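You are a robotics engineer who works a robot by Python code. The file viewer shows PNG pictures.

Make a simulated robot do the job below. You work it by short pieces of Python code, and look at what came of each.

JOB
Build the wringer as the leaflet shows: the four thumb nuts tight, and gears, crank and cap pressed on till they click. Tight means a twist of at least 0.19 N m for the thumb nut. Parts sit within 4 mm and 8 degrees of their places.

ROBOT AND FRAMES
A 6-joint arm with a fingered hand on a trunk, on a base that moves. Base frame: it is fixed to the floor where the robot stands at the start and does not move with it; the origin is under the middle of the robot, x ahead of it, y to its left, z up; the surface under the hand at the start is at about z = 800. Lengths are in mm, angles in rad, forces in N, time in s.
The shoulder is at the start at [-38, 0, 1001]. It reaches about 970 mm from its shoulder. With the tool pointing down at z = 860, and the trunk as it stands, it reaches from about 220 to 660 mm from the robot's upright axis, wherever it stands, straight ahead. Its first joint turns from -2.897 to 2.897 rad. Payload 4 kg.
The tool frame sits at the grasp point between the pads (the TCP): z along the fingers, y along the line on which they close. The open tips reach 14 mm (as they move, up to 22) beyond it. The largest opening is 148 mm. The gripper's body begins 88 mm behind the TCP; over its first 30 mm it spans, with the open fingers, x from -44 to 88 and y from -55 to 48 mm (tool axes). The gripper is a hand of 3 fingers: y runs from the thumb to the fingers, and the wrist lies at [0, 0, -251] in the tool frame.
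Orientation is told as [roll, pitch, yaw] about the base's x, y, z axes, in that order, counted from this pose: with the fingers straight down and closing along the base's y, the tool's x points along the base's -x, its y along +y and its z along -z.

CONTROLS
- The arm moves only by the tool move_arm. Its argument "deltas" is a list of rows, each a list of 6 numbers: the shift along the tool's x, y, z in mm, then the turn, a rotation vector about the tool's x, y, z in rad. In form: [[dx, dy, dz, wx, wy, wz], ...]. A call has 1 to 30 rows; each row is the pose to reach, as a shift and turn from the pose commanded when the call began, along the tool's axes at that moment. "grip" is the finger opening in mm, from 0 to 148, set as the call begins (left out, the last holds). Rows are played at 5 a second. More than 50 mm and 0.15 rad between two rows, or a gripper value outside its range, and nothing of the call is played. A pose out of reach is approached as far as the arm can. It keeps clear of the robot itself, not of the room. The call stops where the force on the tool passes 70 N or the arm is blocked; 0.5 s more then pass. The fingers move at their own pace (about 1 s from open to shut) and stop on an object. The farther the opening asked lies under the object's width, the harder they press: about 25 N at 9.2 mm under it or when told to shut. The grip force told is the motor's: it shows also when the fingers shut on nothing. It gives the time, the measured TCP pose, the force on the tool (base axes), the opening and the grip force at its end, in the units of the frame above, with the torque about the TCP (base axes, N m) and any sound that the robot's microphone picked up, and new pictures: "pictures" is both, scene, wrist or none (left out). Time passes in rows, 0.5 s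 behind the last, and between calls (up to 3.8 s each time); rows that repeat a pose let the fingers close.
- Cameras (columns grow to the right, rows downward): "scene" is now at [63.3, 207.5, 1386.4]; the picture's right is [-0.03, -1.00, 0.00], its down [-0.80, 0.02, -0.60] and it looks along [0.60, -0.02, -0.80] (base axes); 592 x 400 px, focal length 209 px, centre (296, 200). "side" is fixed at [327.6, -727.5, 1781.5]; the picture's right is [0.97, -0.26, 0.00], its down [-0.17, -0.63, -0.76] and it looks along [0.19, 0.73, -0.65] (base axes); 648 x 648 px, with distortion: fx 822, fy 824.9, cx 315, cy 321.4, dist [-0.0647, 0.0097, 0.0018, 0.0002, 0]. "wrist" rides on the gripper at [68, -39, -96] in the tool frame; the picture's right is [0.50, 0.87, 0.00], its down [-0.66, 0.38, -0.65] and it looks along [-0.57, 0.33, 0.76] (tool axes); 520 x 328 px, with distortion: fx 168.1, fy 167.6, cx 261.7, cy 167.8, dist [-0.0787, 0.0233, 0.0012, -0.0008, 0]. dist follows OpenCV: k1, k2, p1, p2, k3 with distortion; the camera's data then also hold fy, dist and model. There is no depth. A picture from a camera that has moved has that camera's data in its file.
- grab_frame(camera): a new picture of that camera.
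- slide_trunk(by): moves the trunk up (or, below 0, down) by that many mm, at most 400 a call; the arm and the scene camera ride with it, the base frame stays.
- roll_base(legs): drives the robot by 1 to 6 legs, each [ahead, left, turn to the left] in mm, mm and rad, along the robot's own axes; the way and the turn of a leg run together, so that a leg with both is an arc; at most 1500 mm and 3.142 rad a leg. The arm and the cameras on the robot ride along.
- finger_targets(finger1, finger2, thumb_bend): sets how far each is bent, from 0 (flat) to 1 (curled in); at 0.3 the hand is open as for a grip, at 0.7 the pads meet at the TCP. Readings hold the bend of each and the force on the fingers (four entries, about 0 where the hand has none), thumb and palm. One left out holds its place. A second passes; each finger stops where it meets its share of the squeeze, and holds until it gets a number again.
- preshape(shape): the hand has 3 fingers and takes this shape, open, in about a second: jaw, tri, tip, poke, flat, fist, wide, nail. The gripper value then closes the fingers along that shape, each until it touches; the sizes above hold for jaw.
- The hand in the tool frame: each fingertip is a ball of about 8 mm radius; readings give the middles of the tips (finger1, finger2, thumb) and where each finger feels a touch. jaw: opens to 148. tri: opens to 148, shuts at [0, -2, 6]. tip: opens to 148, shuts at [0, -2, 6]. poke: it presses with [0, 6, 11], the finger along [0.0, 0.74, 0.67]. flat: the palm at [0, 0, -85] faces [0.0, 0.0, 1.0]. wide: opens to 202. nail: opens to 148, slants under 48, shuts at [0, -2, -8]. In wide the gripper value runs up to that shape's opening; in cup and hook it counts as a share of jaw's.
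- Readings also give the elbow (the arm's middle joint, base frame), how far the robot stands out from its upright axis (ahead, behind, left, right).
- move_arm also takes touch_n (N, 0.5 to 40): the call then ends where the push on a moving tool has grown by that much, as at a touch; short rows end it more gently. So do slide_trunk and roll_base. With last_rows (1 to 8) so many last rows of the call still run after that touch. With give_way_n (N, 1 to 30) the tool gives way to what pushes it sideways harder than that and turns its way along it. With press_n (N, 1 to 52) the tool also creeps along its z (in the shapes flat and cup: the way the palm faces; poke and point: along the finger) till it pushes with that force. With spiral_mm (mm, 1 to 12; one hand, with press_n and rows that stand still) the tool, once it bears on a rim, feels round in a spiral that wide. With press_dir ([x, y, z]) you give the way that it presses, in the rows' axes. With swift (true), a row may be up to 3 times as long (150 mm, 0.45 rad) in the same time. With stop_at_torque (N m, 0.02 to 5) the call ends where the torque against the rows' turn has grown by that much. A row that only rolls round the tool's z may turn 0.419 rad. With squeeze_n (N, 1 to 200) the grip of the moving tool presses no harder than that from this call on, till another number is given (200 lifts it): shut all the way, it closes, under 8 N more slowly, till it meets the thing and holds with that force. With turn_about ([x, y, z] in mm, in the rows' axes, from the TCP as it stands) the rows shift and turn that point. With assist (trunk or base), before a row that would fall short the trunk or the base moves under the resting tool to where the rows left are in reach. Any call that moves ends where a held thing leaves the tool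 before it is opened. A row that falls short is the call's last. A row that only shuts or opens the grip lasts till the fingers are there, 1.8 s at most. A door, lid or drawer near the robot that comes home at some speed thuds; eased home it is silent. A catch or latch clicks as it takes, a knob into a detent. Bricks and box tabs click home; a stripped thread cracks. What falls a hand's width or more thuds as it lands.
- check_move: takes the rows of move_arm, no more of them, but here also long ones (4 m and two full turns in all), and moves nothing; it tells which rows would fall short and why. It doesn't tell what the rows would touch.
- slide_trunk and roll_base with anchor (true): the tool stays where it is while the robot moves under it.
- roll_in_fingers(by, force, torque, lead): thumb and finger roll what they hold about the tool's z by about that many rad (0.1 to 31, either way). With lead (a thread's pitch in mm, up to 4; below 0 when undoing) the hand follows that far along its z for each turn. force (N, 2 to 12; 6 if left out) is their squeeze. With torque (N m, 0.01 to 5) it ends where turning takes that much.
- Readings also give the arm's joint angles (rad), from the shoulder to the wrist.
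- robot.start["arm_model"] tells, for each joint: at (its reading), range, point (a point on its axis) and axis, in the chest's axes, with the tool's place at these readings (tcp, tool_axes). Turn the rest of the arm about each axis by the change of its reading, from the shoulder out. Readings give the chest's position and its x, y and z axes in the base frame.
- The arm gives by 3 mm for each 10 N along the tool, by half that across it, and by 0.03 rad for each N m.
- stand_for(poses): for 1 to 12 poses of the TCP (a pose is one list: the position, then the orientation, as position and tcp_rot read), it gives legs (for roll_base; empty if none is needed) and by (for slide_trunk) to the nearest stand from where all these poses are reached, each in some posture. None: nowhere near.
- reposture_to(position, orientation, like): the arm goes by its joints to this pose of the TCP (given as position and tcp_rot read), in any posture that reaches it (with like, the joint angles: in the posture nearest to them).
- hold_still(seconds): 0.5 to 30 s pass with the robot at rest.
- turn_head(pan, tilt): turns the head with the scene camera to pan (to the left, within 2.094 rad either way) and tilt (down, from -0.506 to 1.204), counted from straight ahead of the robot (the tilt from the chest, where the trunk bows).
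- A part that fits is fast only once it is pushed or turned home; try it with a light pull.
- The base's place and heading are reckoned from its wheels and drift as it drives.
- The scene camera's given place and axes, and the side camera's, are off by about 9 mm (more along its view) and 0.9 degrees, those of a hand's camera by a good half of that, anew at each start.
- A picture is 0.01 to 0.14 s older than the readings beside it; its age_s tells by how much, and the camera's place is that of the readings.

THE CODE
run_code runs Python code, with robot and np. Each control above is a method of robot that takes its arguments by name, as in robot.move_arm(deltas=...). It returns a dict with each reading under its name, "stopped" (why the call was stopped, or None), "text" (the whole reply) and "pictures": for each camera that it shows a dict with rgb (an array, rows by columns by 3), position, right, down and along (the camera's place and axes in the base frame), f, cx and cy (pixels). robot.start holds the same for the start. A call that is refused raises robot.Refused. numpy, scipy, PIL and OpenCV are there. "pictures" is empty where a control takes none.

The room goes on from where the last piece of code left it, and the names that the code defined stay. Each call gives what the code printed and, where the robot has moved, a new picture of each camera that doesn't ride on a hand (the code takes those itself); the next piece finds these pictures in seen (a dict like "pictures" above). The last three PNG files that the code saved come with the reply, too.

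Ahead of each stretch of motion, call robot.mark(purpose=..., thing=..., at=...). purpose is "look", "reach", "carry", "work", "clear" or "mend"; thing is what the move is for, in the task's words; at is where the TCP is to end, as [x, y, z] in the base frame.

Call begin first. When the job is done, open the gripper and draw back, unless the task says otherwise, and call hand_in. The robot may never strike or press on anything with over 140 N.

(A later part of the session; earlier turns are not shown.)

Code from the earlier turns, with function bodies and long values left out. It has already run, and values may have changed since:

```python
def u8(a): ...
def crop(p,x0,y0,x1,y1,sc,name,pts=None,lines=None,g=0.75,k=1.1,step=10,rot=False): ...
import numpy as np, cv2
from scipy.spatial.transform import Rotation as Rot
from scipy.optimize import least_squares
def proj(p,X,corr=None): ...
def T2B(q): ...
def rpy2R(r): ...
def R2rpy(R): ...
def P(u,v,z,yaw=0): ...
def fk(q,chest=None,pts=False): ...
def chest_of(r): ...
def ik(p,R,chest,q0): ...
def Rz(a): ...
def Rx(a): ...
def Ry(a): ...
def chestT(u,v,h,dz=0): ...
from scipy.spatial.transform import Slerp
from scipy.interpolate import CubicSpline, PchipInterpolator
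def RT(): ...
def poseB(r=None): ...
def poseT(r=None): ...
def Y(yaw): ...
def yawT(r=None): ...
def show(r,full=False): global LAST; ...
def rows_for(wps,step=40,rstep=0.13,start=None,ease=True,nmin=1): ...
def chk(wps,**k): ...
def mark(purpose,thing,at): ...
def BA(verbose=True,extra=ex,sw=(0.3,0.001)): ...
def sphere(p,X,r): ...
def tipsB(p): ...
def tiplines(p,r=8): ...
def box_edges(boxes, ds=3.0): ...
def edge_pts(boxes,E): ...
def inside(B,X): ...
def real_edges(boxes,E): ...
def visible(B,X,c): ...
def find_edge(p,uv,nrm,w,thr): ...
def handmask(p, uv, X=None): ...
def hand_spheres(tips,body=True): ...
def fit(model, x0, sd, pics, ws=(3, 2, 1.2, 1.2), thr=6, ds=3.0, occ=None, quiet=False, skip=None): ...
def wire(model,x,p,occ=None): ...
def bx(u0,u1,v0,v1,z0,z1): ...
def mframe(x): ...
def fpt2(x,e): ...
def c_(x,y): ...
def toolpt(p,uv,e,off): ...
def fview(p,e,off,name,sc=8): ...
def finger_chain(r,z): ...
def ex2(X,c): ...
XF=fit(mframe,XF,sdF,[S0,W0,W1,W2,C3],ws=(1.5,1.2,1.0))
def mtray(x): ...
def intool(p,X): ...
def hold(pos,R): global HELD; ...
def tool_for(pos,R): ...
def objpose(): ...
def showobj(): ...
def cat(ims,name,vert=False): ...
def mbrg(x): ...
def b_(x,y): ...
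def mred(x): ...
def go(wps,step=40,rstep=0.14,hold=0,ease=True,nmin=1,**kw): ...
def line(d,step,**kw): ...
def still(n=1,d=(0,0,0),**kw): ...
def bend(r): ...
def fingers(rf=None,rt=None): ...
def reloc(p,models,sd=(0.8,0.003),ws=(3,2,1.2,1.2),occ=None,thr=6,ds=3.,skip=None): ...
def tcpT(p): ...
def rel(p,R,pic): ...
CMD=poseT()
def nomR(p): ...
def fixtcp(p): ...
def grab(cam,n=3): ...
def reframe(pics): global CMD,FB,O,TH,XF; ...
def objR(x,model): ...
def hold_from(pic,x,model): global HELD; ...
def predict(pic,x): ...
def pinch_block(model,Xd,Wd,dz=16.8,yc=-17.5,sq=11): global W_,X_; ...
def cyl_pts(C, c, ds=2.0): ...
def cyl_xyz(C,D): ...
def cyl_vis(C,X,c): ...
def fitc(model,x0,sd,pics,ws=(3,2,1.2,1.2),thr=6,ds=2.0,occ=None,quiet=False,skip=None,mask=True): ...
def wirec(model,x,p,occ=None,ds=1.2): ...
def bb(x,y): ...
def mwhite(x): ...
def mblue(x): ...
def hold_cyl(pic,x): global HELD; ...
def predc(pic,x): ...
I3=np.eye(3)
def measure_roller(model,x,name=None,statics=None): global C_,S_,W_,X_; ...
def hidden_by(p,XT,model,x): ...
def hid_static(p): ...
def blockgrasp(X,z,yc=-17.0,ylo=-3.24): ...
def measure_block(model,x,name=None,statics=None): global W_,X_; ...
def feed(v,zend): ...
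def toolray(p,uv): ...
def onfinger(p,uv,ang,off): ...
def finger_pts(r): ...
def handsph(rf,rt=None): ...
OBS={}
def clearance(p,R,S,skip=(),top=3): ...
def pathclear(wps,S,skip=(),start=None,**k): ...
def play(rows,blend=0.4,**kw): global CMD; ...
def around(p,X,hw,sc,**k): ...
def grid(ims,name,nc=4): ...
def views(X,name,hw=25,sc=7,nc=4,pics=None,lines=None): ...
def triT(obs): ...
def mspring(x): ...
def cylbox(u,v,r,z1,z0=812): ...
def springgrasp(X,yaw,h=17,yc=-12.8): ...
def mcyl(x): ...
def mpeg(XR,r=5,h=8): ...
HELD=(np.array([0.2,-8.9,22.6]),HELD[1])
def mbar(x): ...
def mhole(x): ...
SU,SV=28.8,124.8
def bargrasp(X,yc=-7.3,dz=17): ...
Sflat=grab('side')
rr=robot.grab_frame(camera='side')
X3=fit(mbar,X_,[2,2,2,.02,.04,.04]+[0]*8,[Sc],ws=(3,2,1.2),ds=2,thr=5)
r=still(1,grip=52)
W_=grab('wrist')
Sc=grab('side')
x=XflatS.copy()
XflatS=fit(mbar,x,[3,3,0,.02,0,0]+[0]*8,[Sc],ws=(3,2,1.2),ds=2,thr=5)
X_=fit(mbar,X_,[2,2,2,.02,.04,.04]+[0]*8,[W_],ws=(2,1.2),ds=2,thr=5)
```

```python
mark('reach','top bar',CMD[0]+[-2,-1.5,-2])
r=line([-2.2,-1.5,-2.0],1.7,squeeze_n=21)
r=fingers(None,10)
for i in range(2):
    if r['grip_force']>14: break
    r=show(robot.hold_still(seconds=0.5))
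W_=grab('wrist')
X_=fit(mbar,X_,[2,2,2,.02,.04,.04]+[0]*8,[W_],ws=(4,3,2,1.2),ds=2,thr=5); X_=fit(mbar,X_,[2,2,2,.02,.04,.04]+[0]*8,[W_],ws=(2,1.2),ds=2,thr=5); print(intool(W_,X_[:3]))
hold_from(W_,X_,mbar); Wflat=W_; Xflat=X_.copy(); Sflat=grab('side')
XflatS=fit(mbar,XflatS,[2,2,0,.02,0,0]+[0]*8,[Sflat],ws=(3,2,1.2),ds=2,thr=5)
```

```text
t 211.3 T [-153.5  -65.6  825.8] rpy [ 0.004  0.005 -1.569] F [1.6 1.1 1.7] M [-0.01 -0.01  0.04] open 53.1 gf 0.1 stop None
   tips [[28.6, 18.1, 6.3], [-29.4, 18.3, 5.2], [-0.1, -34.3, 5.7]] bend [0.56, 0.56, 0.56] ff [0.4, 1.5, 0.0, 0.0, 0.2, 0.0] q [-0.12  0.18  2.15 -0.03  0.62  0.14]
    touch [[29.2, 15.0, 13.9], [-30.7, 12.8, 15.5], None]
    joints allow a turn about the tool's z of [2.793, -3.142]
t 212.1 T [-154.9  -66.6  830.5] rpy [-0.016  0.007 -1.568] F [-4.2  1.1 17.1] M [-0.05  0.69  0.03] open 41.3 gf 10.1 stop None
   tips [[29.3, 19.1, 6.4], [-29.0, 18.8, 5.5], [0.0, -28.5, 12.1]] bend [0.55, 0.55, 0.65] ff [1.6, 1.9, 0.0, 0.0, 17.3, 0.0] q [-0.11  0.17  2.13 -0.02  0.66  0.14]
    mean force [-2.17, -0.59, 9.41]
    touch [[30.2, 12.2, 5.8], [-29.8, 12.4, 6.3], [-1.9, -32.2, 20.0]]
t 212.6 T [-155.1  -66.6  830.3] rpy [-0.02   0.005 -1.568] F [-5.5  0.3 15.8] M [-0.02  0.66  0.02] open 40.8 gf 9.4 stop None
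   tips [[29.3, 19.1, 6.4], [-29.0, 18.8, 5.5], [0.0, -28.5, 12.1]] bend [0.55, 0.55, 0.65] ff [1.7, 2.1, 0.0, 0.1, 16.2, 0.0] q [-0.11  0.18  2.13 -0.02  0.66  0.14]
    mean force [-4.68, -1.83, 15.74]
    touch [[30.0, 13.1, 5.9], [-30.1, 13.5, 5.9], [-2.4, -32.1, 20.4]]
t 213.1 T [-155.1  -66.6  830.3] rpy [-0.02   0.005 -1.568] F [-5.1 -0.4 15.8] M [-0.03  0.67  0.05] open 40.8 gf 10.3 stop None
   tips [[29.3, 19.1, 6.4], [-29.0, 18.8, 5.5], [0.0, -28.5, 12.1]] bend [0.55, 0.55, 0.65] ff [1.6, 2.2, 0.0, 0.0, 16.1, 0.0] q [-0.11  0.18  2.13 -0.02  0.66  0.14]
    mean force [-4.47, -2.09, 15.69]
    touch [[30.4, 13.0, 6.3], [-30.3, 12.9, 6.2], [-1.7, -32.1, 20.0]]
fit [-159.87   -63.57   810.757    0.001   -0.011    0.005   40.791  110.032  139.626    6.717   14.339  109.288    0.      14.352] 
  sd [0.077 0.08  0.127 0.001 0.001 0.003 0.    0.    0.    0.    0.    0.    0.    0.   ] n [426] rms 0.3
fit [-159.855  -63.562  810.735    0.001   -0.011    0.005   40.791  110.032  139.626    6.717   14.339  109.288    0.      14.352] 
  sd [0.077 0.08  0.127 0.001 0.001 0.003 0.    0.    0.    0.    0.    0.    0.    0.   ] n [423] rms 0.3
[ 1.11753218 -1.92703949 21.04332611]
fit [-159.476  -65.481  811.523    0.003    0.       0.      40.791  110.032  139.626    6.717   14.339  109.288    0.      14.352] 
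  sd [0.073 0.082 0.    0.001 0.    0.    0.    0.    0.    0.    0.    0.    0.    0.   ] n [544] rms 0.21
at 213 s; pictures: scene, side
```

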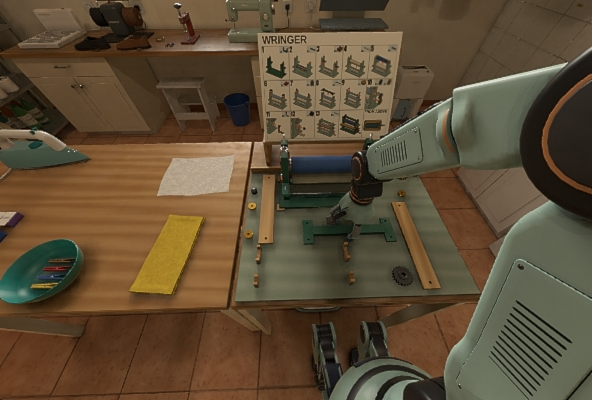

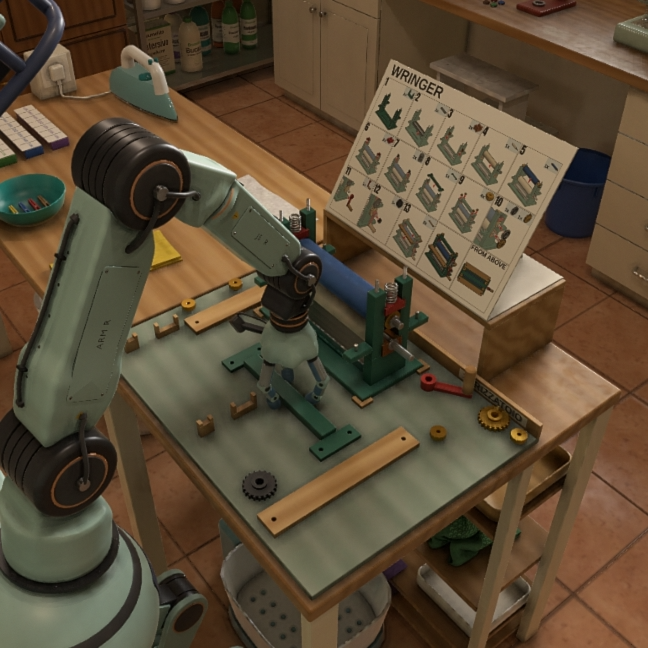

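```python
print(CMD[0])
r=go([(CMD[0]+[0.8,0,2.3],Ry(0.075)@CMD[1])],step=1,rstep=0.03,ease=False,hold=1)
W_=grab('wrist')
X_=fit(mbar,X_,[2,2,2,.02,.04,.04]+[0]*8,[W_],ws=(4,3,2,1.2),ds=2,thr=5); X_=fit(mbar,X_,[2,2,2,.02,.04,.04]+[0]*8,[W_],ws=(2,1.2),ds=2,thr=5); print(intool(W_,X_[:3]))
```

```text
[-153.78910144  -65.25188837  826.24112   ]
t 214.2 T [-154.7  -65.1  831. ] rpy [-0.087  0.004 -1.569] F [-3.2  0.2  8.1] M [-0.02  0.26  0.06] open 36.9 gf 7.2 stop None
   tips [[30.2, 17.5, 5.6], [-29.8, 17.8, 5.5], [-0.1, -23.8, 12.7]] bend [0.56, 0.55, 0.69] ff [1.0, 1.7, 0.0, 0.0, 11.3, 0.0] q [-0.11  0.21  2.07 -0.01  0.75  0.12]
    touch [[30.5, 10.2, 7.1], [-29.7, 11.5, 6.7], [-0.3, -23.5, 16.8]]
    joints allow a turn about the tool's z of [2.793, -3.142]
fit [-159.849  -64.547  810.881    0.006    0.      -0.016   40.791  110.032  139.626    6.717   14.339  109.288    0.      14.352] 
  sd [0.053 0.077 0.123 0.001 0.001 0.003 0.    0.    0.    0.    0.    0.    0.    0.   ] n [396] rms 0.4
fit [-159.792  -64.518  810.642    0.006    0.      -0.02    40.791  110.032  139.626    6.717   14.339  109.288    0.      14.352] 
  sd [0.054 0.078 0.12  0.001 0.001 0.003 0.    0.    0.    0.    0.    0.    0.    0.   ] n [395] rms 0.37
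[ 0.08410929 -3.76231747 20.0188702 ]
at 214 s; pictures: scene, side
```

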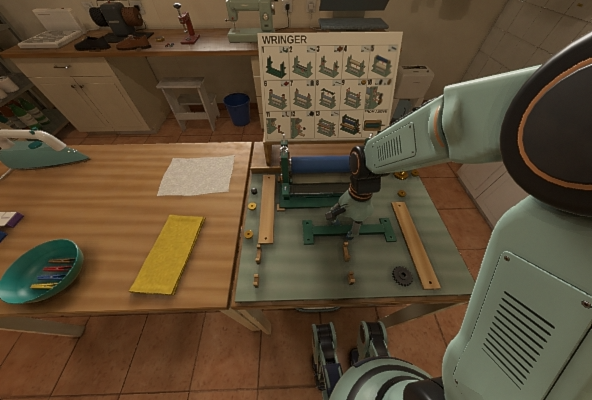

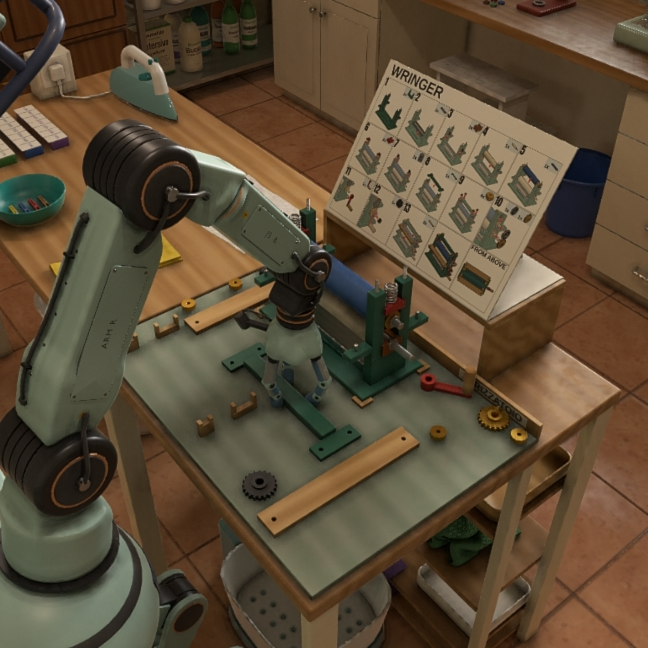

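```python
r=show(robot.finger_targets(thumb_bend=0.85))
W_=grab('wrist')
X_=fit(mbar,X_,[2,2,2,.02,.04,.04]+[0]*8,[W_],ws=(4,3,2,1.2),ds=2,thr=5); X_=fit(mbar,X_,[2,2,2,.02,.04,.04]+[0]*8,[W_],ws=(2,1.2),ds=2,thr=5); print(intool(W_,X_[:3]))
Sc=grab('side'); X3=fit(mbar,XflatS,[2,2,1,.02,.04,.04]+[0]*8,[Sc],ws=(3,2,1.2),ds=2,thr=5)
crop(Sc,240,350,340,430,12,'b.png',lines=wire(mbar,X3,Sc))
```

```text
t 215.1 T [-156.4  -65.3  830.2] rpy [-0.085  0.005 -1.571] F [-8.1 -0.7  6.1] M [-0.05  0.12  0.03] open 35.4 gf 13.9 stop None
   tips [[29.5, 19.4, 6.8], [-30.0, 21.3, 5.5], [0.2, -20.0, 11.6]] bend [0.55, 0.55, 0.69] ff [4.0, 4.8, 0.0, 0.0, 18.0, 0.1] q [-0.11  0.21  2.08 -0.01  0.74  0.12]
    mean force [-6.53, -2.88, 6.72]
    touch [[30.2, 13.7, 7.7], [-30.4, 15.0, 7.4], [0.5, -16.8, 11.5]]
fit [-158.357  -64.871  810.305    0.008    0.003   -0.018   40.791  110.032  139.626    6.717   14.339  109.288    0.      14.352] 
  sd [0.058 0.075 0.119 0.001 0.001 0.003 0.    0.    0.    0.    0.    0.    0.    0.   ] n [394] rms 0.38
fit [-158.39   -64.774  810.177    0.006    0.002   -0.02    40.791  110.032  139.626    6.717   14.339  109.288    0.      14.352] 
  sd [0.056 0.072 0.117 0.001 0.001 0.003 0.    0.    0.    0.    0.    0.    0.    0.   ] n [390] rms 0.35
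[ 0.03801475 -0.65699964 18.77622312]
fit [-158.639  -65.814  812.111    0.004    0.003    0.003   40.791  110.032  139.626    6.717   14.339  109.288    0.      14.352] 
  sd [0.543 0.773 0.964 0.001 0.002 0.004 0.    0.    0.    0.    0.    0.    0.    0.   ] n [545] rms 0.21
at 215 s; pictures: scene, side, b.png
```

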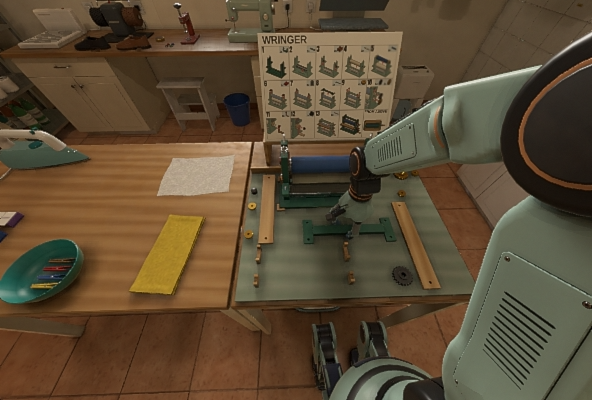

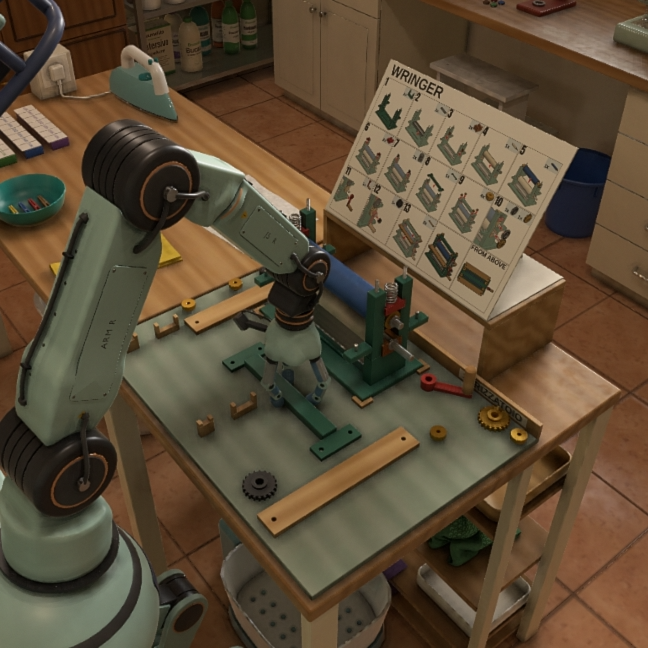

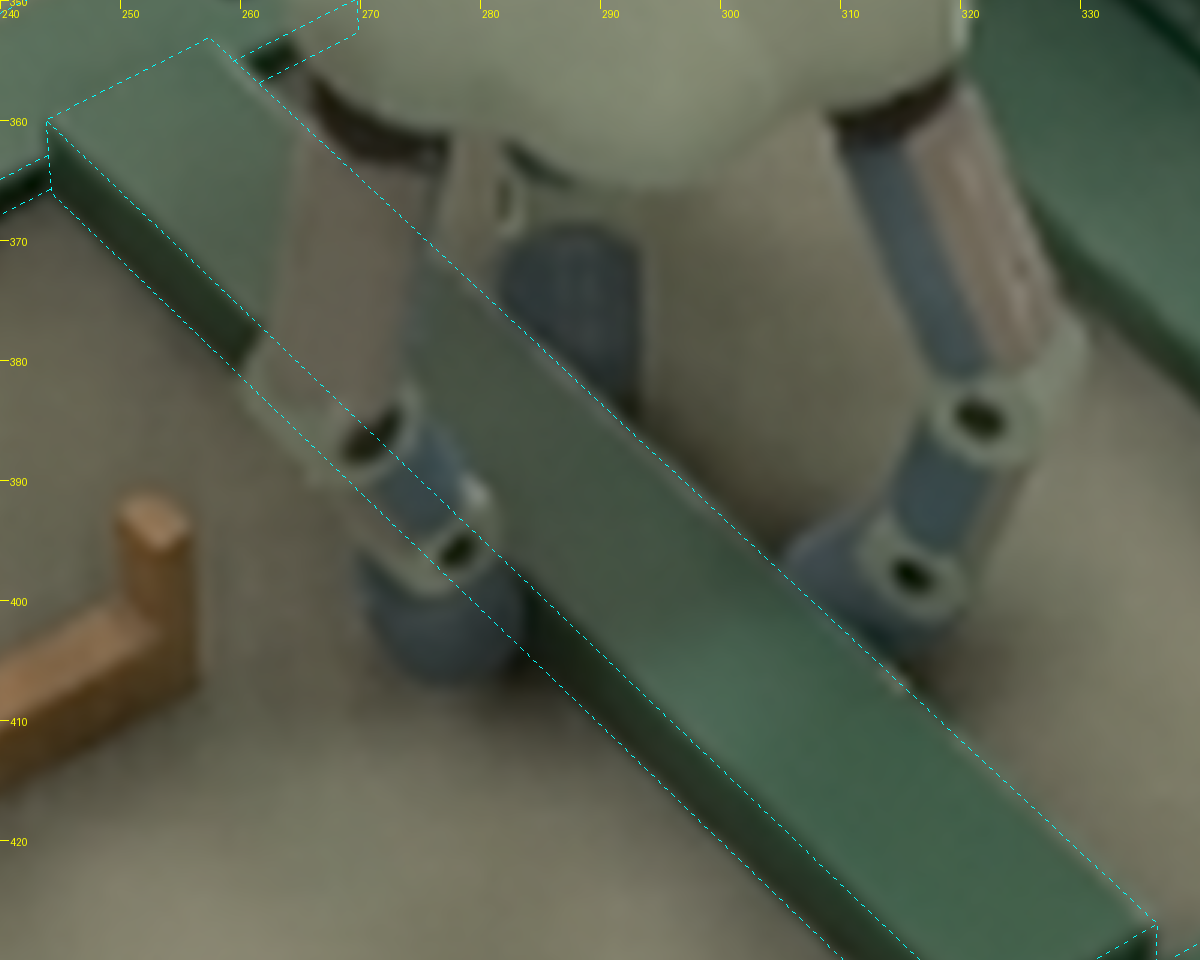

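```python
hold_from(W_,X_,mbar); Wflat=W_; Xflat=X_.copy(); XflatS=X3.copy()
mark('carry','top bar',tool_for([0,0,1011],I3)[0])
r=go([(CMD[0]+[-1.5,0,22],CMD[1])],step=6,hold=1)
for i in range(2):
    W_=grab('wrist')
    X_=fit(mbar,predict(W_,X_) if i==0 else X_,[2,2,2,.02,.04,.04]+[0]*8,[W_],ws=(4,3,2,1.2,1.2,1.2),ds=2,thr=5); print(intool(W_,X_[:3]))
hold_from(W_,X_,mbar)
Sc=grab('side'); X3=fit(mbar,X_,[2,2,2,.02,.04,.04]+[0]*8,[Sc],ws=(3,2,1.2),ds=2,thr=5)
```

```text
t 216.4 T [-154.8  -65.3  850.1] rpy [-0.072  0.005 -1.569] F [ 0.  -0.2 -7.5] M [-0.    0.02  0.01] open 35.8 gf 12.3 stop None
   tips [[29.7, 23.3, 7.0], [-30.1, 22.3, 6.8], [0.7, -17.6, 10.7]] bend [0.54, 0.54, 0.69] ff [6.2, 6.4, 0.0, 0.1, 12.2, 0.0] q [-0.11  0.16  2.07 -0.01  0.78  0.13]
    touch [[29.6, 17.4, 7.1], [-30.4, 17.1, 7.5], [-0.5, -12.7, 10.7]]
    joints allow a turn about the tool's z of [2.793, -3.142]
fit [-157.548  -66.893  836.133    0.019    0.044    0.053   40.791  110.032  139.626    6.717   14.339  109.288    0.      14.352] 
  sd [0.105 0.1   0.204 0.001 0.002 0.005 0.    0.    0.    0.    0.    0.    0.    0.   ] n [329] rms 0.42
[-2.02597206 -1.72219419 14.80145637]
fit [-157.59   -66.901  836.206    0.021    0.044    0.062   40.791  110.032  139.626    6.717   14.339  109.288    0.      14.352] 
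  sd [0.112 0.106 0.223 0.001 0.002 0.005 0.    0.    0.    0.    0.    0.    0.    0.   ] n [334] rms 0.42
[-2.03333565 -1.76921423 14.73160391]
fit [-158.02   -66.975  835.543    0.008    0.026    0.062   40.791  110.032  139.626    6.717   14.339  109.288    0.      14.352] 
  sd [0.728 1.017 1.243 0.002 0.002 0.004 0.    0.    0.    0.    0.    0.    0.    0.   ] n [457] rms 0.22
at 216 s; pictures: scene, side
```

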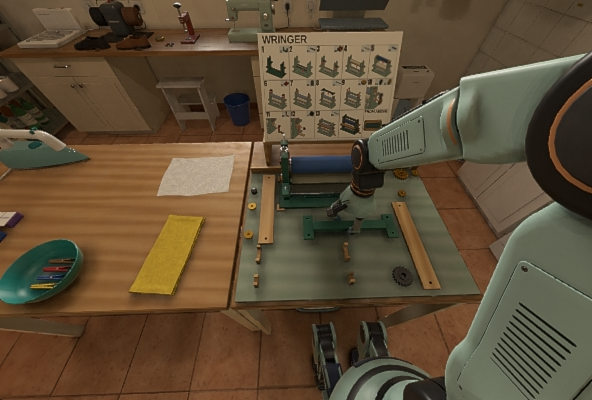

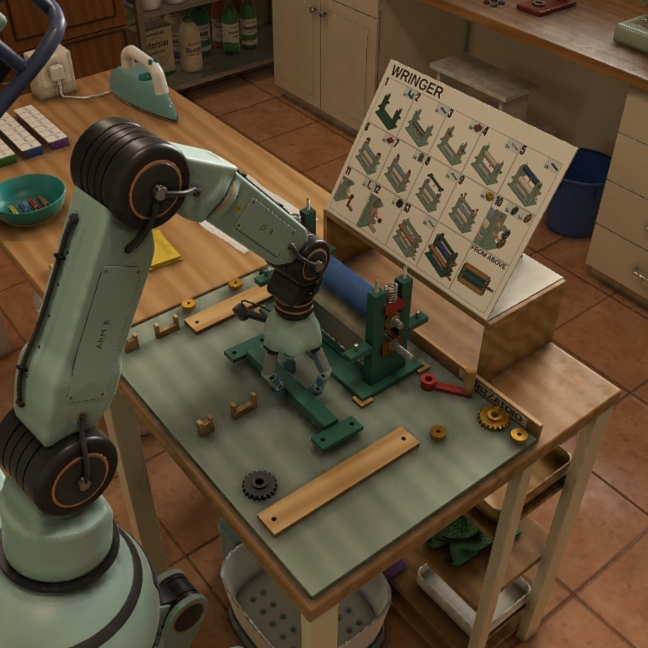

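```python
p,Rt=tcpT(W_); x=X3.copy(); x[:3]=p+Rt@[-0.5,2.3,18.5]
Xa=fit(mbar,x,[2,2,2,.02,.04,.04]+[0]*8,[W_],ws=(3,2,1.2,1.2,1.2),ds=2,thr=5); print(intool(W_,Xa[:3]))
Xj=fit(mbar,x,[2,2,2,.02,.04,.04]+[0]*8,[W_,Sc],ws=(3,2,1.2,1.2,1.2),ds=2,thr=5); print(intool(W_,Xj[:3]))
Xs=fit(mbar,x,[2,2,2,.02,.04,.04]+[0]*8,[Sc],ws=(3,2,1.2,1.2,1.2),ds=2,thr=5); print(intool(W_,Xs[:3]))
crop(W_,150,0,480,260,4,'a.png',step=20,lines=wire(mbar,Xa,W_))
crop(W_,150,0,480,260,4,'c.png',step=20)
crop(Sc,210,320,380,460,8,'b.png',lines=wire(mbar,Xs,Sc))
```

```text
fit [-155.265  -65.16   832.748   -0.002    0.008    0.078   40.791  110.032  139.626    6.717   14.339  109.288    0.      14.352] 
  sd [0.066 0.07  0.134 0.001 0.001 0.003 0.    0.    0.    0.    0.    0.    0.    0.   ] n [386] rms 0.38
[-0.31659872  0.80941558 18.0179452 ]
fit [-154.981  -65.455  830.809   -0.004    0.004    0.023   40.791  110.032  139.626    6.717   14.339  109.288    0.      14.352] 
  sd [0.046 0.061 0.085 0.    0.001 0.002 0.    0.    0.    0.    0.    0.    0.    0.   ] n [391, 519] rms 0.29
[-0.62465404  1.23622623 19.92834818]
fit [-154.193  -64.57   828.992   -0.004    0.003    0.049   40.791  110.032  139.626    6.717   14.339  109.288    0.      14.352] 
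  sd [0.854 1.212 1.478 0.002 0.002 0.004 0.    0.    0.    0.    0.    0.    0.    0.   ] n [513] rms 0.21
[ 0.24789527  2.15805537 21.68749237]
at 216 s; pictures: a.png, c.png, b.png
```

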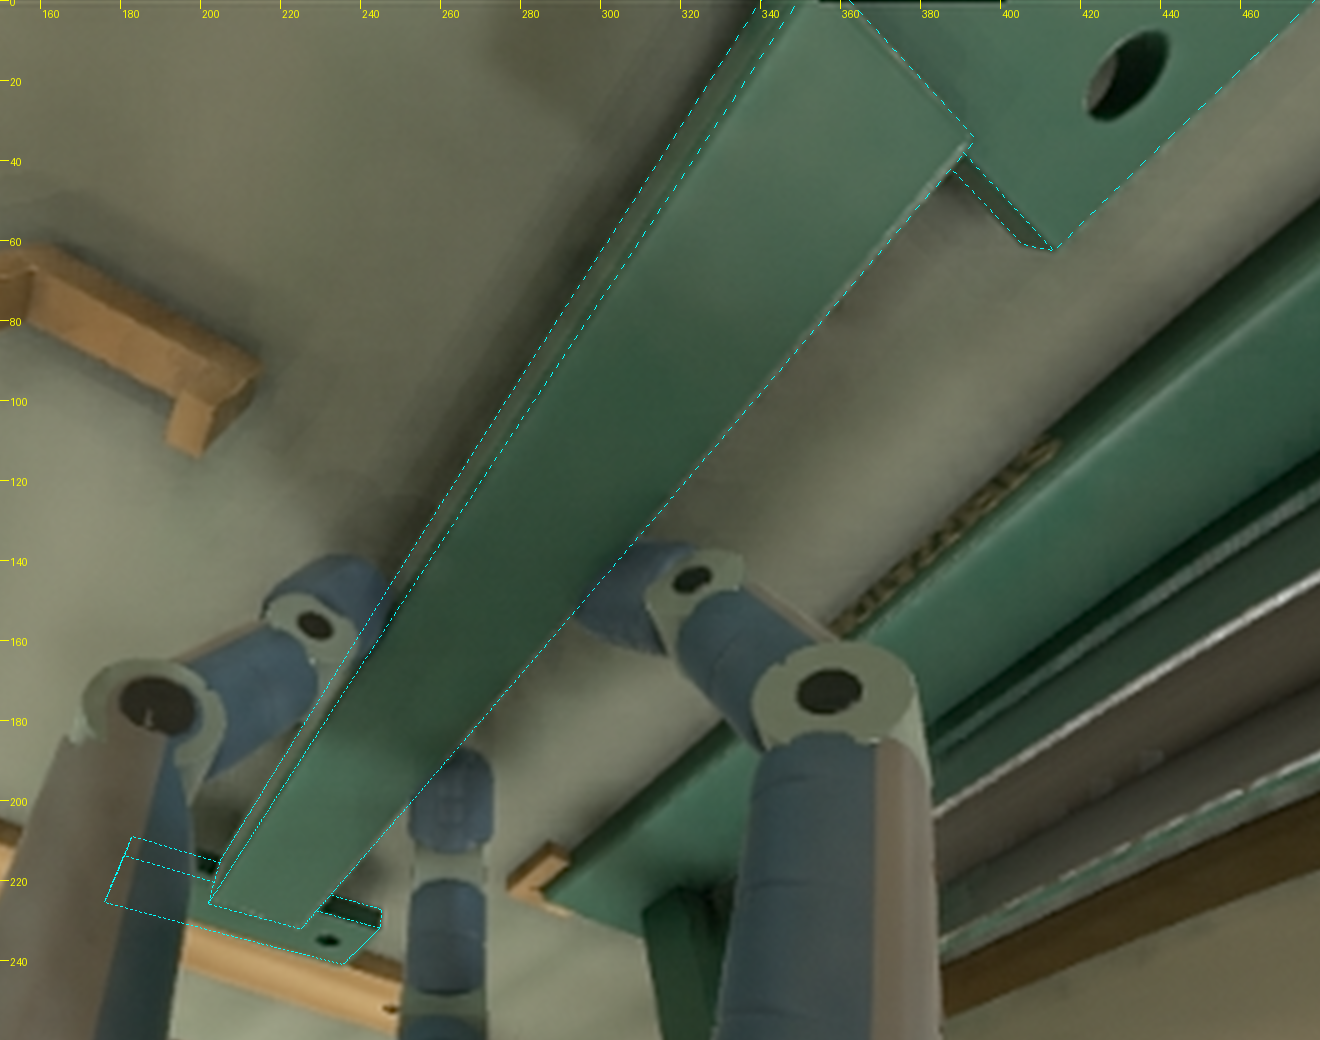

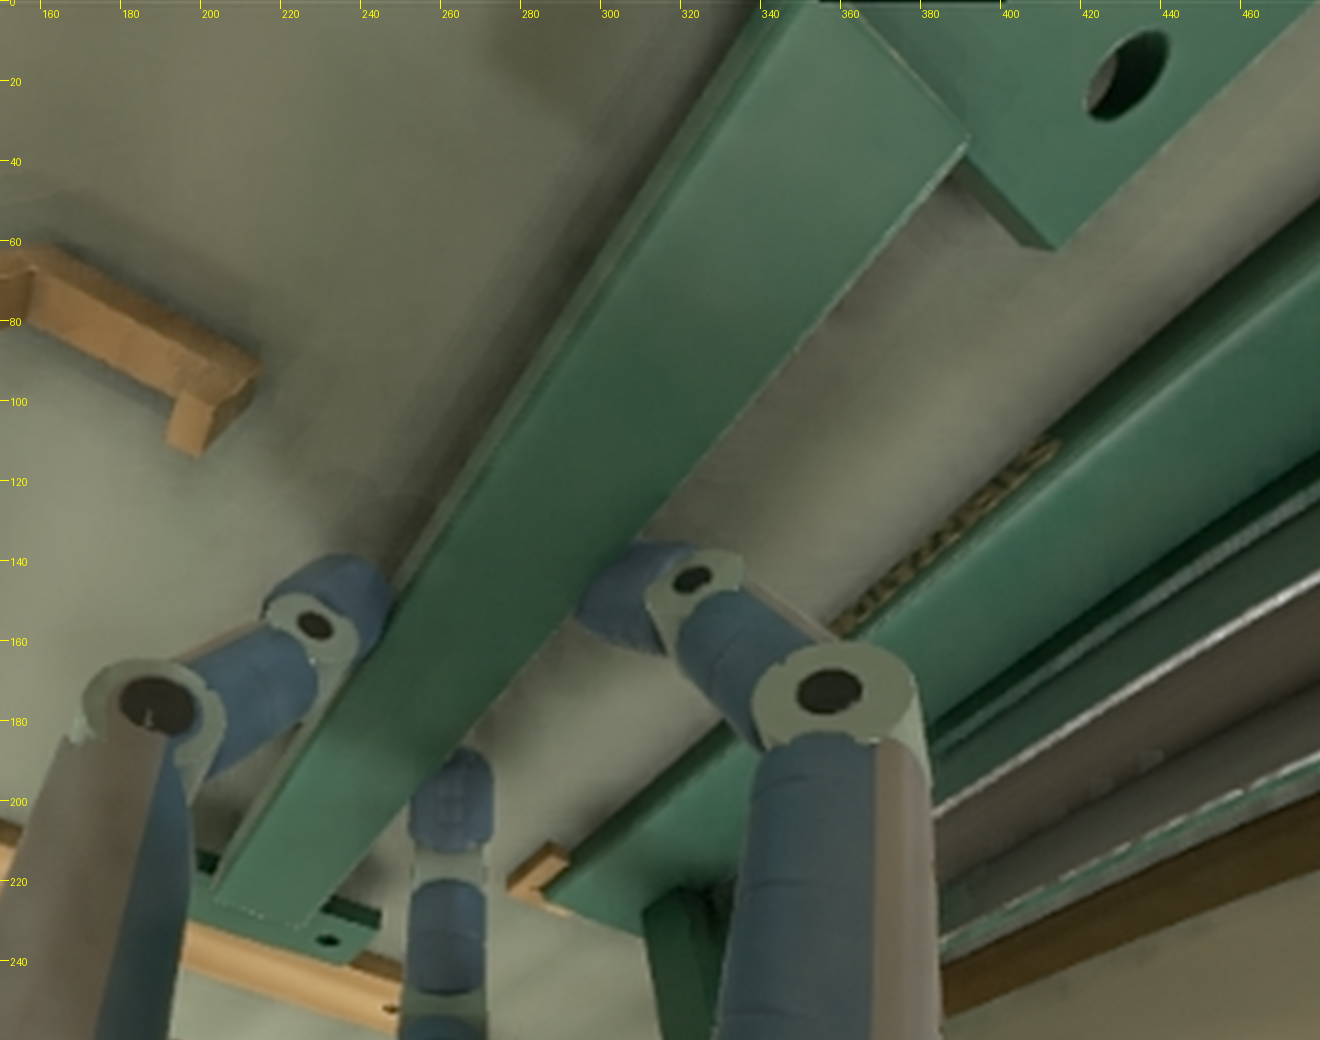

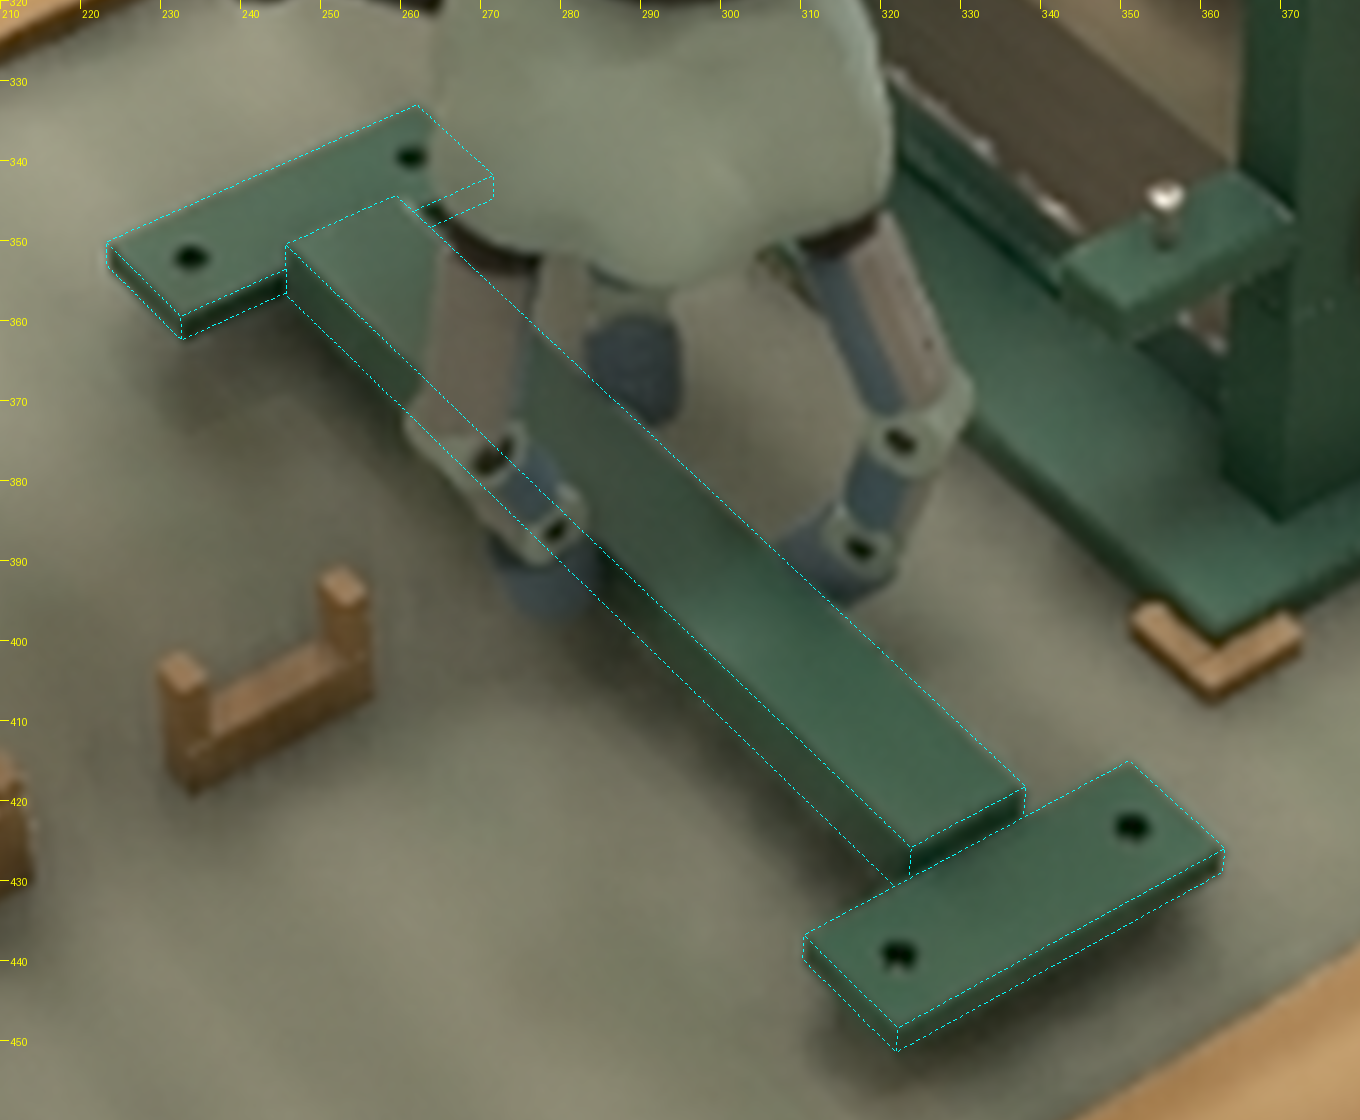

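```python
HOLES=np.array([[q*28.85,s*125.0,6.6] for s in(1,-1) for q in(-1,1)])
def darkcent(p,uv,rad):
    img=p['rgb'].astype(np.float32).mean(2); c=np.array(uv,float)
    for it in range(4):
        R_=int(rad*1.0+3); x0,y0=int(round(c[0]))-R_,int(round(c[1]))-R_
        if x0<0 or y0<0 or x0+2*R_>=img.shape[1] or y0+2*R_>=img.shape[0]: return None
        w=img[y0:y0+2*R_+1,x0:x0+2*R_+1]; yy,xx=np.mgrid[y0:y0+2*R_+1,x0:x0+2*R_+1]; d=np.hypot(xx-c[0],yy-c[1])
        bg=np.median(w[(d>rad)&(d<rad+1.8)]); m=np.clip((bg*0.9-w)/(bg*0.45),0,1)*(d<=rad)
        if m.sum()<1: return None
        c=np.array([(m*xx).sum(),(m*yy).sum()])/m.sum()
    return c
def hole_obs(p,x,model,H,idx,r=4.0):
    _,R,t=model(x); out=[]
    for i in idx:
        X=H[i]@R.T+t; a=np.linspace(0,2*np.pi,24,endpoint=False); ring=proj(p,T2B(X+r*(np.outer(np.cos(a),R[:,0])+np.outer(np.sin(a),R[:,1])))); uv=proj(p,T2B(X)[None])[0]
        rad=np.linalg.norm(ring-uv,axis=1).max()
        if rad>6:   # big ellipse: rim edges
            sh=np.zeros(2)
            for w in(5,3,1.5):
                tg=np.roll(ring,-1,0)-np.roll(ring,1,0); tg/=np.linalg.norm(tg,axis=1)[:,None]; nr=np.c_[-tg[:,1],tg[:,0]]
                q,ok,g=find_edge(p,ring+sh,nr,w,4); A=nr[ok]; b=((q-ring-sh)*nr).sum(1)[ok]
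                if ok.sum()<10: sh=None;break
                sh=sh+least_squares(lambda s:A@s-b,[0,0],loss='soft_l1',f_scale=.3).x
            if sh is not None: out.append((p,i,uv+sh))
        else:
            c=darkcent(p,uv,rad+1.5)
            if c is not None: out.append((p,i,c-(ring.mean(0)-uv)))
    return out
def fit_holes(model,x,H,obs,sd=(3,3,3,.03,.05,.05),sig=0.2,quiet=False):
    x=np.array(x,float); x0=x[:6].copy()
    def f(y):
        xx=x.copy(); xx[:6]=y; _,R,t=model(xx)
        return np.r_[np.concatenate([(proj(p,T2B(H[i]@R.T+t)[None])[0]-uv)/(sig if p['cam']!='wrist' else 2.5*sig) for p,i,uv in obs]),(y-x0)/sd]
    r=least_squares(f,x0,x_scale=sd); x[:6]=r.x
    if not quiet: print('holes',x[:6].round(3),'res px',(r.fun[:-6]*sig).round(2),'sd',np.sqrt(np.diag(np.linalg.inv(r.jac.T@r.jac))).round(3))
    return x
o=hole_obs(W_,Xj,mbar,HOLES,[1,3])+hole_obs(Sc,Xj,mbar,HOLES,[0,1,2,3]); print([(p['cam'],i,uv.round(2)) for p,i,uv in o])
X_=fit_holes(mbar,Xj,HOLES,o); print(intool(W_,X_[:3]))
o=hole_obs(Wflat,Xflat,mbar,HOLES,[1,3]); Sf2=Sflat
print([(p['cam'],i,uv.round(2)) for p,i,uv in o])
r=show(robot.finger_targets(thumb_bend=0.85))
W_=grab('wrist'); Sc=grab('side'); x=X_.copy(); x[0]+=1.5
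o=hole_obs(W_,x,mbar,HOLES,[1,3])+hole_obs(Sc,x,mbar,HOLES,[0,1,2,3]); print([(p['cam'],i,uv.round(2)) for p,i,uv in o])
X_=fit_holes(mbar,x,HOLES,o); print(intool(W_,X_[:3]))
```

```text
[('wrist', 1, array([431.49,  19.44])), ('wrist', 3, array([231.91, 235.06])), ('side', 0, array([233.87, 352.23])), ('side', 1, array([261.41, 339.61])), ('side', 2, array([322.39, 439.23])), ('side', 3, array([351.49, 423.32]))]
holes [-154.092  -64.769  830.196   -0.006    0.002    0.024] res px [-0.27  0.09  0.19 -0.23 -0.06 -0.08 -0.01 -0.35 -0.02  0.08 -0.14 -0.25] sd [0.258 0.269 0.41  0.001 0.002 0.007]
[ 0.0561273   2.16880641 20.47846745]
[('wrist', 1, array([433.05,  12.63])), ('wrist', 3, array([231.01, 236.59]))]
t 217.3 T [-154.7  -65.3  850. ] rpy [-0.074  0.005 -1.569] F [-0.5 -0.6 -6.8] M [-0.01  0.02  0.02] open 35.3 gf 16.9 stop None
   tips [[30.2, 25.4, 7.3], [-29.5, 24.4, 6.8], [0.2, -14.1, 9.0]] bend [0.53, 0.53, 0.69] ff [8.4, 8.6, 0.0, 0.0, 16.3, 0.0] q [-0.11  0.16  2.07 -0.01  0.78  0.13]
    mean force [0.11, 0.29, -7.16]
    touch [[29.4, 20.2, 6.5], [-30.3, 19.1, 7.1], [0.3, -10.9, 9.0]]
[('wrist', 1, array([432.31,  23.04])), ('wrist', 3, array([233.63, 234.7 ])), ('side', 0, array([235.21, 349.98])), ('side', 1, array([262.23, 339.06])), ('side', 2, array([323.84, 437.  ])), ('side', 3, array([352.63, 422.88]))]
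holes [-152.257  -65.094  831.881   -0.005    0.003    0.1  ] res px [-0.04  0.01  0.13  0.02 -0.28 -0.02  0.26 -0.03  0.01  0.06 -0.05 -0.06] sd [0.26  0.271 0.411 0.001 0.002 0.006]
[-0.21479575  3.8701342  18.53351169]
at 217 s; pictures: scene, side
```

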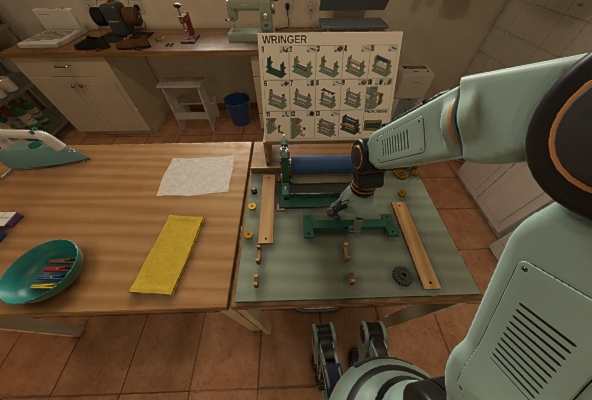

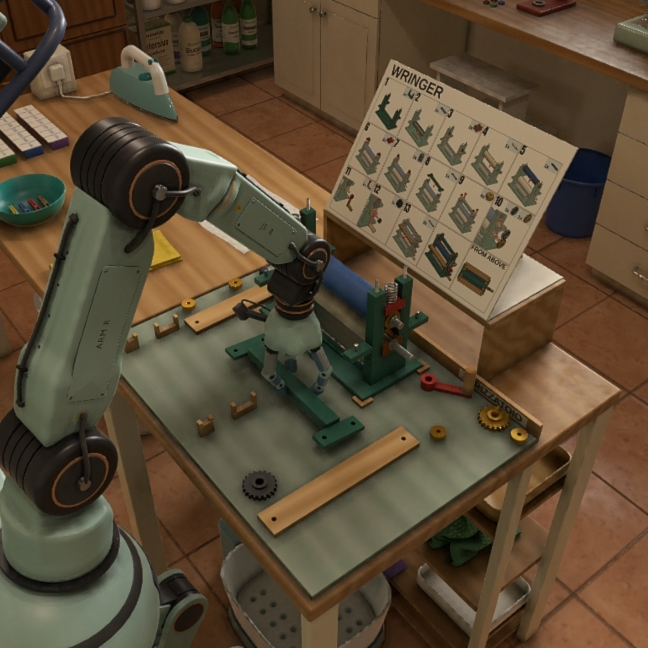

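```python
def measure_bar(x,model=mbar,H=HOLES,wi=(1,3),si=(0,1,2,3),rl=False,r=4.0):
    global W_,Sc,X_
    W_=grab('wrist'); Sc=grab('side')
    if rl: reloc(W_,[mframe(XF)],ws=(4,3,2,1.2),skip=hid_static(W_))
    x=predict(W_,x)
    for it in range(2):
        o=hole_obs(W_,x,model,H,wi,r)+hole_obs(Sc,x,model,H,si,r); x=fit_holes(model,x,H,o,quiet=it==0)
    print([(p['cam'],i,uv.round(2).tolist()) for p,i,uv in o]); X_=x; print('in tool',intool(W_,X_[:3]).round(2)); hold_from(W_,X_,model); return X_
hold_from(W_,X_,mbar)
r=show(robot.hold_still(seconds=1.5))
X_=measure_bar(X_)
```

```text
t 218.8 T [-154.7  -65.3  849.9] rpy [-0.074  0.005 -1.569] F [-0.7  0.1 -7.9] M [-0.02 -0.   -0.02] open 35.3 gf 16.6 stop None
   tips [[30.2, 25.4, 7.3], [-29.5, 24.4, 6.8], [0.2, -14.1, 9.0]] bend [0.53, 0.53, 0.69] ff [8.3, 8.6, 0.0, 0.0, 16.3, 0.0] q [-0.11  0.16  2.07 -0.01  0.78  0.13]
    mean force [-0.16, -0.14, -7.33]
    touch [[30.0, 19.7, 7.2], [-30.5, 18.8, 7.1], [0.2, -10.3, 9.0]]
holes [-152.311  -65.118  831.895   -0.005    0.003    0.102] res px [-0.04 -0.01  0.1   0.03 -0.25 -0.05  0.24 -0.    0.01  0.05 -0.03 -0.04] sd [0.26  0.271 0.411 0.001 0.002 0.006]
[('wrist', 1, [432.33, 23.02]), ('wrist', 3, [233.66, 234.71]), ('side', 0, [235.15, 350.02]), ('side', 1, [262.22, 339.06]), ('side', 2, [323.84, 437.02]), ('side', 3, [352.6, 422.89])]
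in tool [-0.24  3.8  18.43]
at 219 s; pictures: scene, side
```

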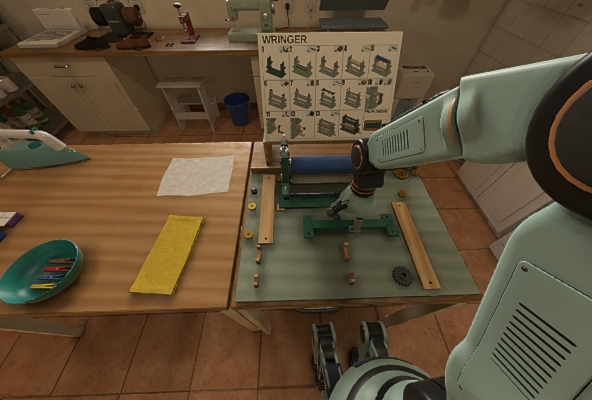

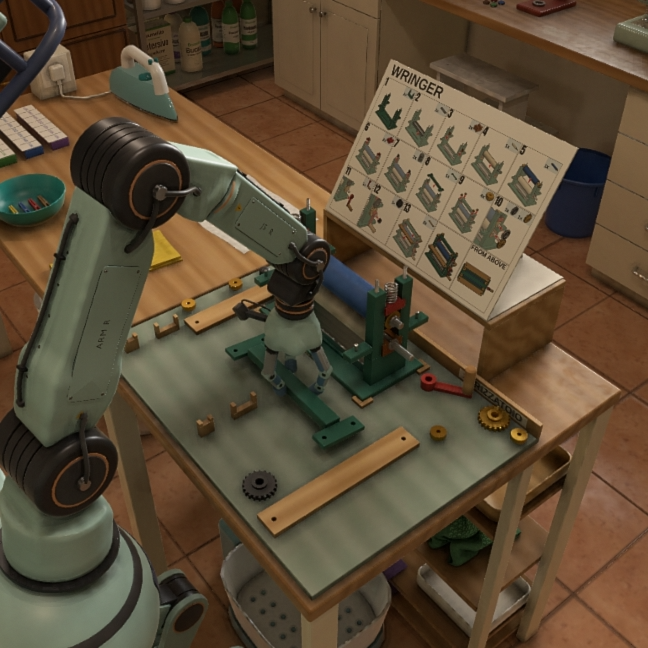

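```python
def rows_smooth(wps,n,start=None,ramp=0.25):
    p0,R_0=start or CMD
    Ps=np.array([p0]+[np.array(w[0],float) for w in wps]); Rs=[R_0]+[w[1] for w in wps]
    seg=[max(np.linalg.norm(Ps[i+1]-Ps[i]),Rot.from_matrix(Rs[i].T@Rs[i+1]).magnitude()*300,1e-3) for i in range(len(wps))]
    s=np.r_[0,np.cumsum(seg)]; sp=PchipInterpolator(s,Ps) if len(wps)>1 else (lambda t:Ps[0]+np.outer(t/s[-1],Ps[1]-Ps[0])); sl=Slerp(s,Rot.from_matrix(np.array(Rs)))
    tt=(np.arange(n)+.5)/n; w=np.sin(np.clip(np.minimum(tt,1-tt)/ramp,0,1)*np.pi/2); t=np.clip(np.cumsum(w)/w.sum()*s[-1],0,s[-1])
    return np.c_[(sp(t)-p0)@R_0,(Rot.from_matrix(R_0).inv()*sl(t)).as_rotvec()]
def gos(wps,n,**kw): return play(rows_smooth(wps,n),**kw)
wps=[rel(*tool_for(q,I3),W_) for q in ([-152,-55,900],[-135,-25,1000],[-95,-5,1054],[-30,0,1056],[0,0,1042])]
rows=rows_smooth(wps,22); print(np.linalg.norm(np.diff(rows[:,:3],axis=0),axis=1).round())
S=np.vstack([handsph(40,20)]+[[[*(HELD[0]+HELD[1]@np.array([a,b,3])),5]] for a in(-37,-20,0,20,37) for b in(-136,-125,-114,114,125,136)])
w=[]
for r_ in rows:
    p=CMD[0]+CMD[1]@r_[:3]; R=CMD[1]@Rot.from_rotvec(r_[3:]).as_matrix(); w.append(clearance(p,R,S,('mat','bar','barL','barR'),1)[0][:2])
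print(w)
for k in('bar','barL','barR'): OBS.pop(k)
mark('carry','top bar',tool_for([0,0,1011],I3)[0])
r=play(rows)
X_=measure_bar(X_,rl=True)
def studlines(p): return sum([wirec(mcyl,[q*SU,s*SV,1011,0,0,0,3,22],p) for q in(-1,1) for s in(-1,1)],[])
crop(W_,150,0,520,280,4,'a.png',step=20,lines=wire(mbar,X_,W_)+studlines(W_))
crop(Sc,250,170,440,320,7,'b.png',lines=wire(mbar,X_,Sc)+studlines(Sc))
```

```text
[ 8. 13. 16. 18. 19. 19. 20. 20. 19. 18. 20. 22. 20. 15. 17. 20. 19. 15. 13.  8.  3.]
[(21.4, 'cradle1'), (25.0, 'frame4'), (26.7, 'frame4'), (32.8, 'frame4'), (40.9, 'frame4'), (39.5, 'frame10'), (39.6, 'frame10'), (46.4, 'frame10'), (57.9, 'frame10'), (60.2, 'frame3'), (54.9, 'frame3'), (48.6, 'frame3'), (45.3, 'frame3'), (37.3, 'stud-1-1'), (29.0, 'stud-1-1'), (20.3, 'stud-11'), (20.1, 'stud-11'), (20.5, 'stud-11'), (18.5, 'stud-11'), (12.2, 'stud-11'), (7.9, 'stud-11'), (7.1, 'stud-11')]
t 223.7 T [  -4.1   -0.1 1058.9] rpy [ 0.027  0.001 -1.566] F [-0.6 -0.1 -7.2] M [-0.03  0.01  0.01] open 35.4 gf 16.1 stop None
   tips [[30.2, 25.4, 7.3], [-30.7, 24.7, 7.0], [0.2, -14.1, 9.0]] bend [0.53, 0.53, 0.69] ff [8.0, 8.0, 0.0, 0.0, 16.2, 0.0] q [-0.23  0.29  1.2  -0.05  1.43  0.24]
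    touch [[29.9, 20.4, 7.0], [-30.7, 19.0, 6.6], [-0.3, -9.1, 8.7]]
    joints allow a turn about the tool's z of [2.618, -3.142]
reloc n 368 rms 0.39 dTCP [-0.43  0.15 -0.2 ] drot [-0.0025  0.0098  0.0111]
holes [   0.913    1.172 1039.626   -0.      -0.       0.005] res px [ 0.67  1.09  0.16 -0.15 -0.72  0.21 -0.77  0.63  0.18 -0.17 -0.22  0.08] sd [0.28  0.255 0.318 0.001 0.002 0.006]
[('wrist', 1, [432.26, 23.09]), ('wrist', 3, [233.71, 234.16]), ('side', 0, [281.11, 202.61]), ('side', 1, [308.17, 191.4]), ('side', 2, [376.78, 272.69]), ('side', 3, [405.33, 258.89])]
in tool [-0.02  4.99 19.3 ]
at 224 s; pictures: scene, side, a.png, b.png
```

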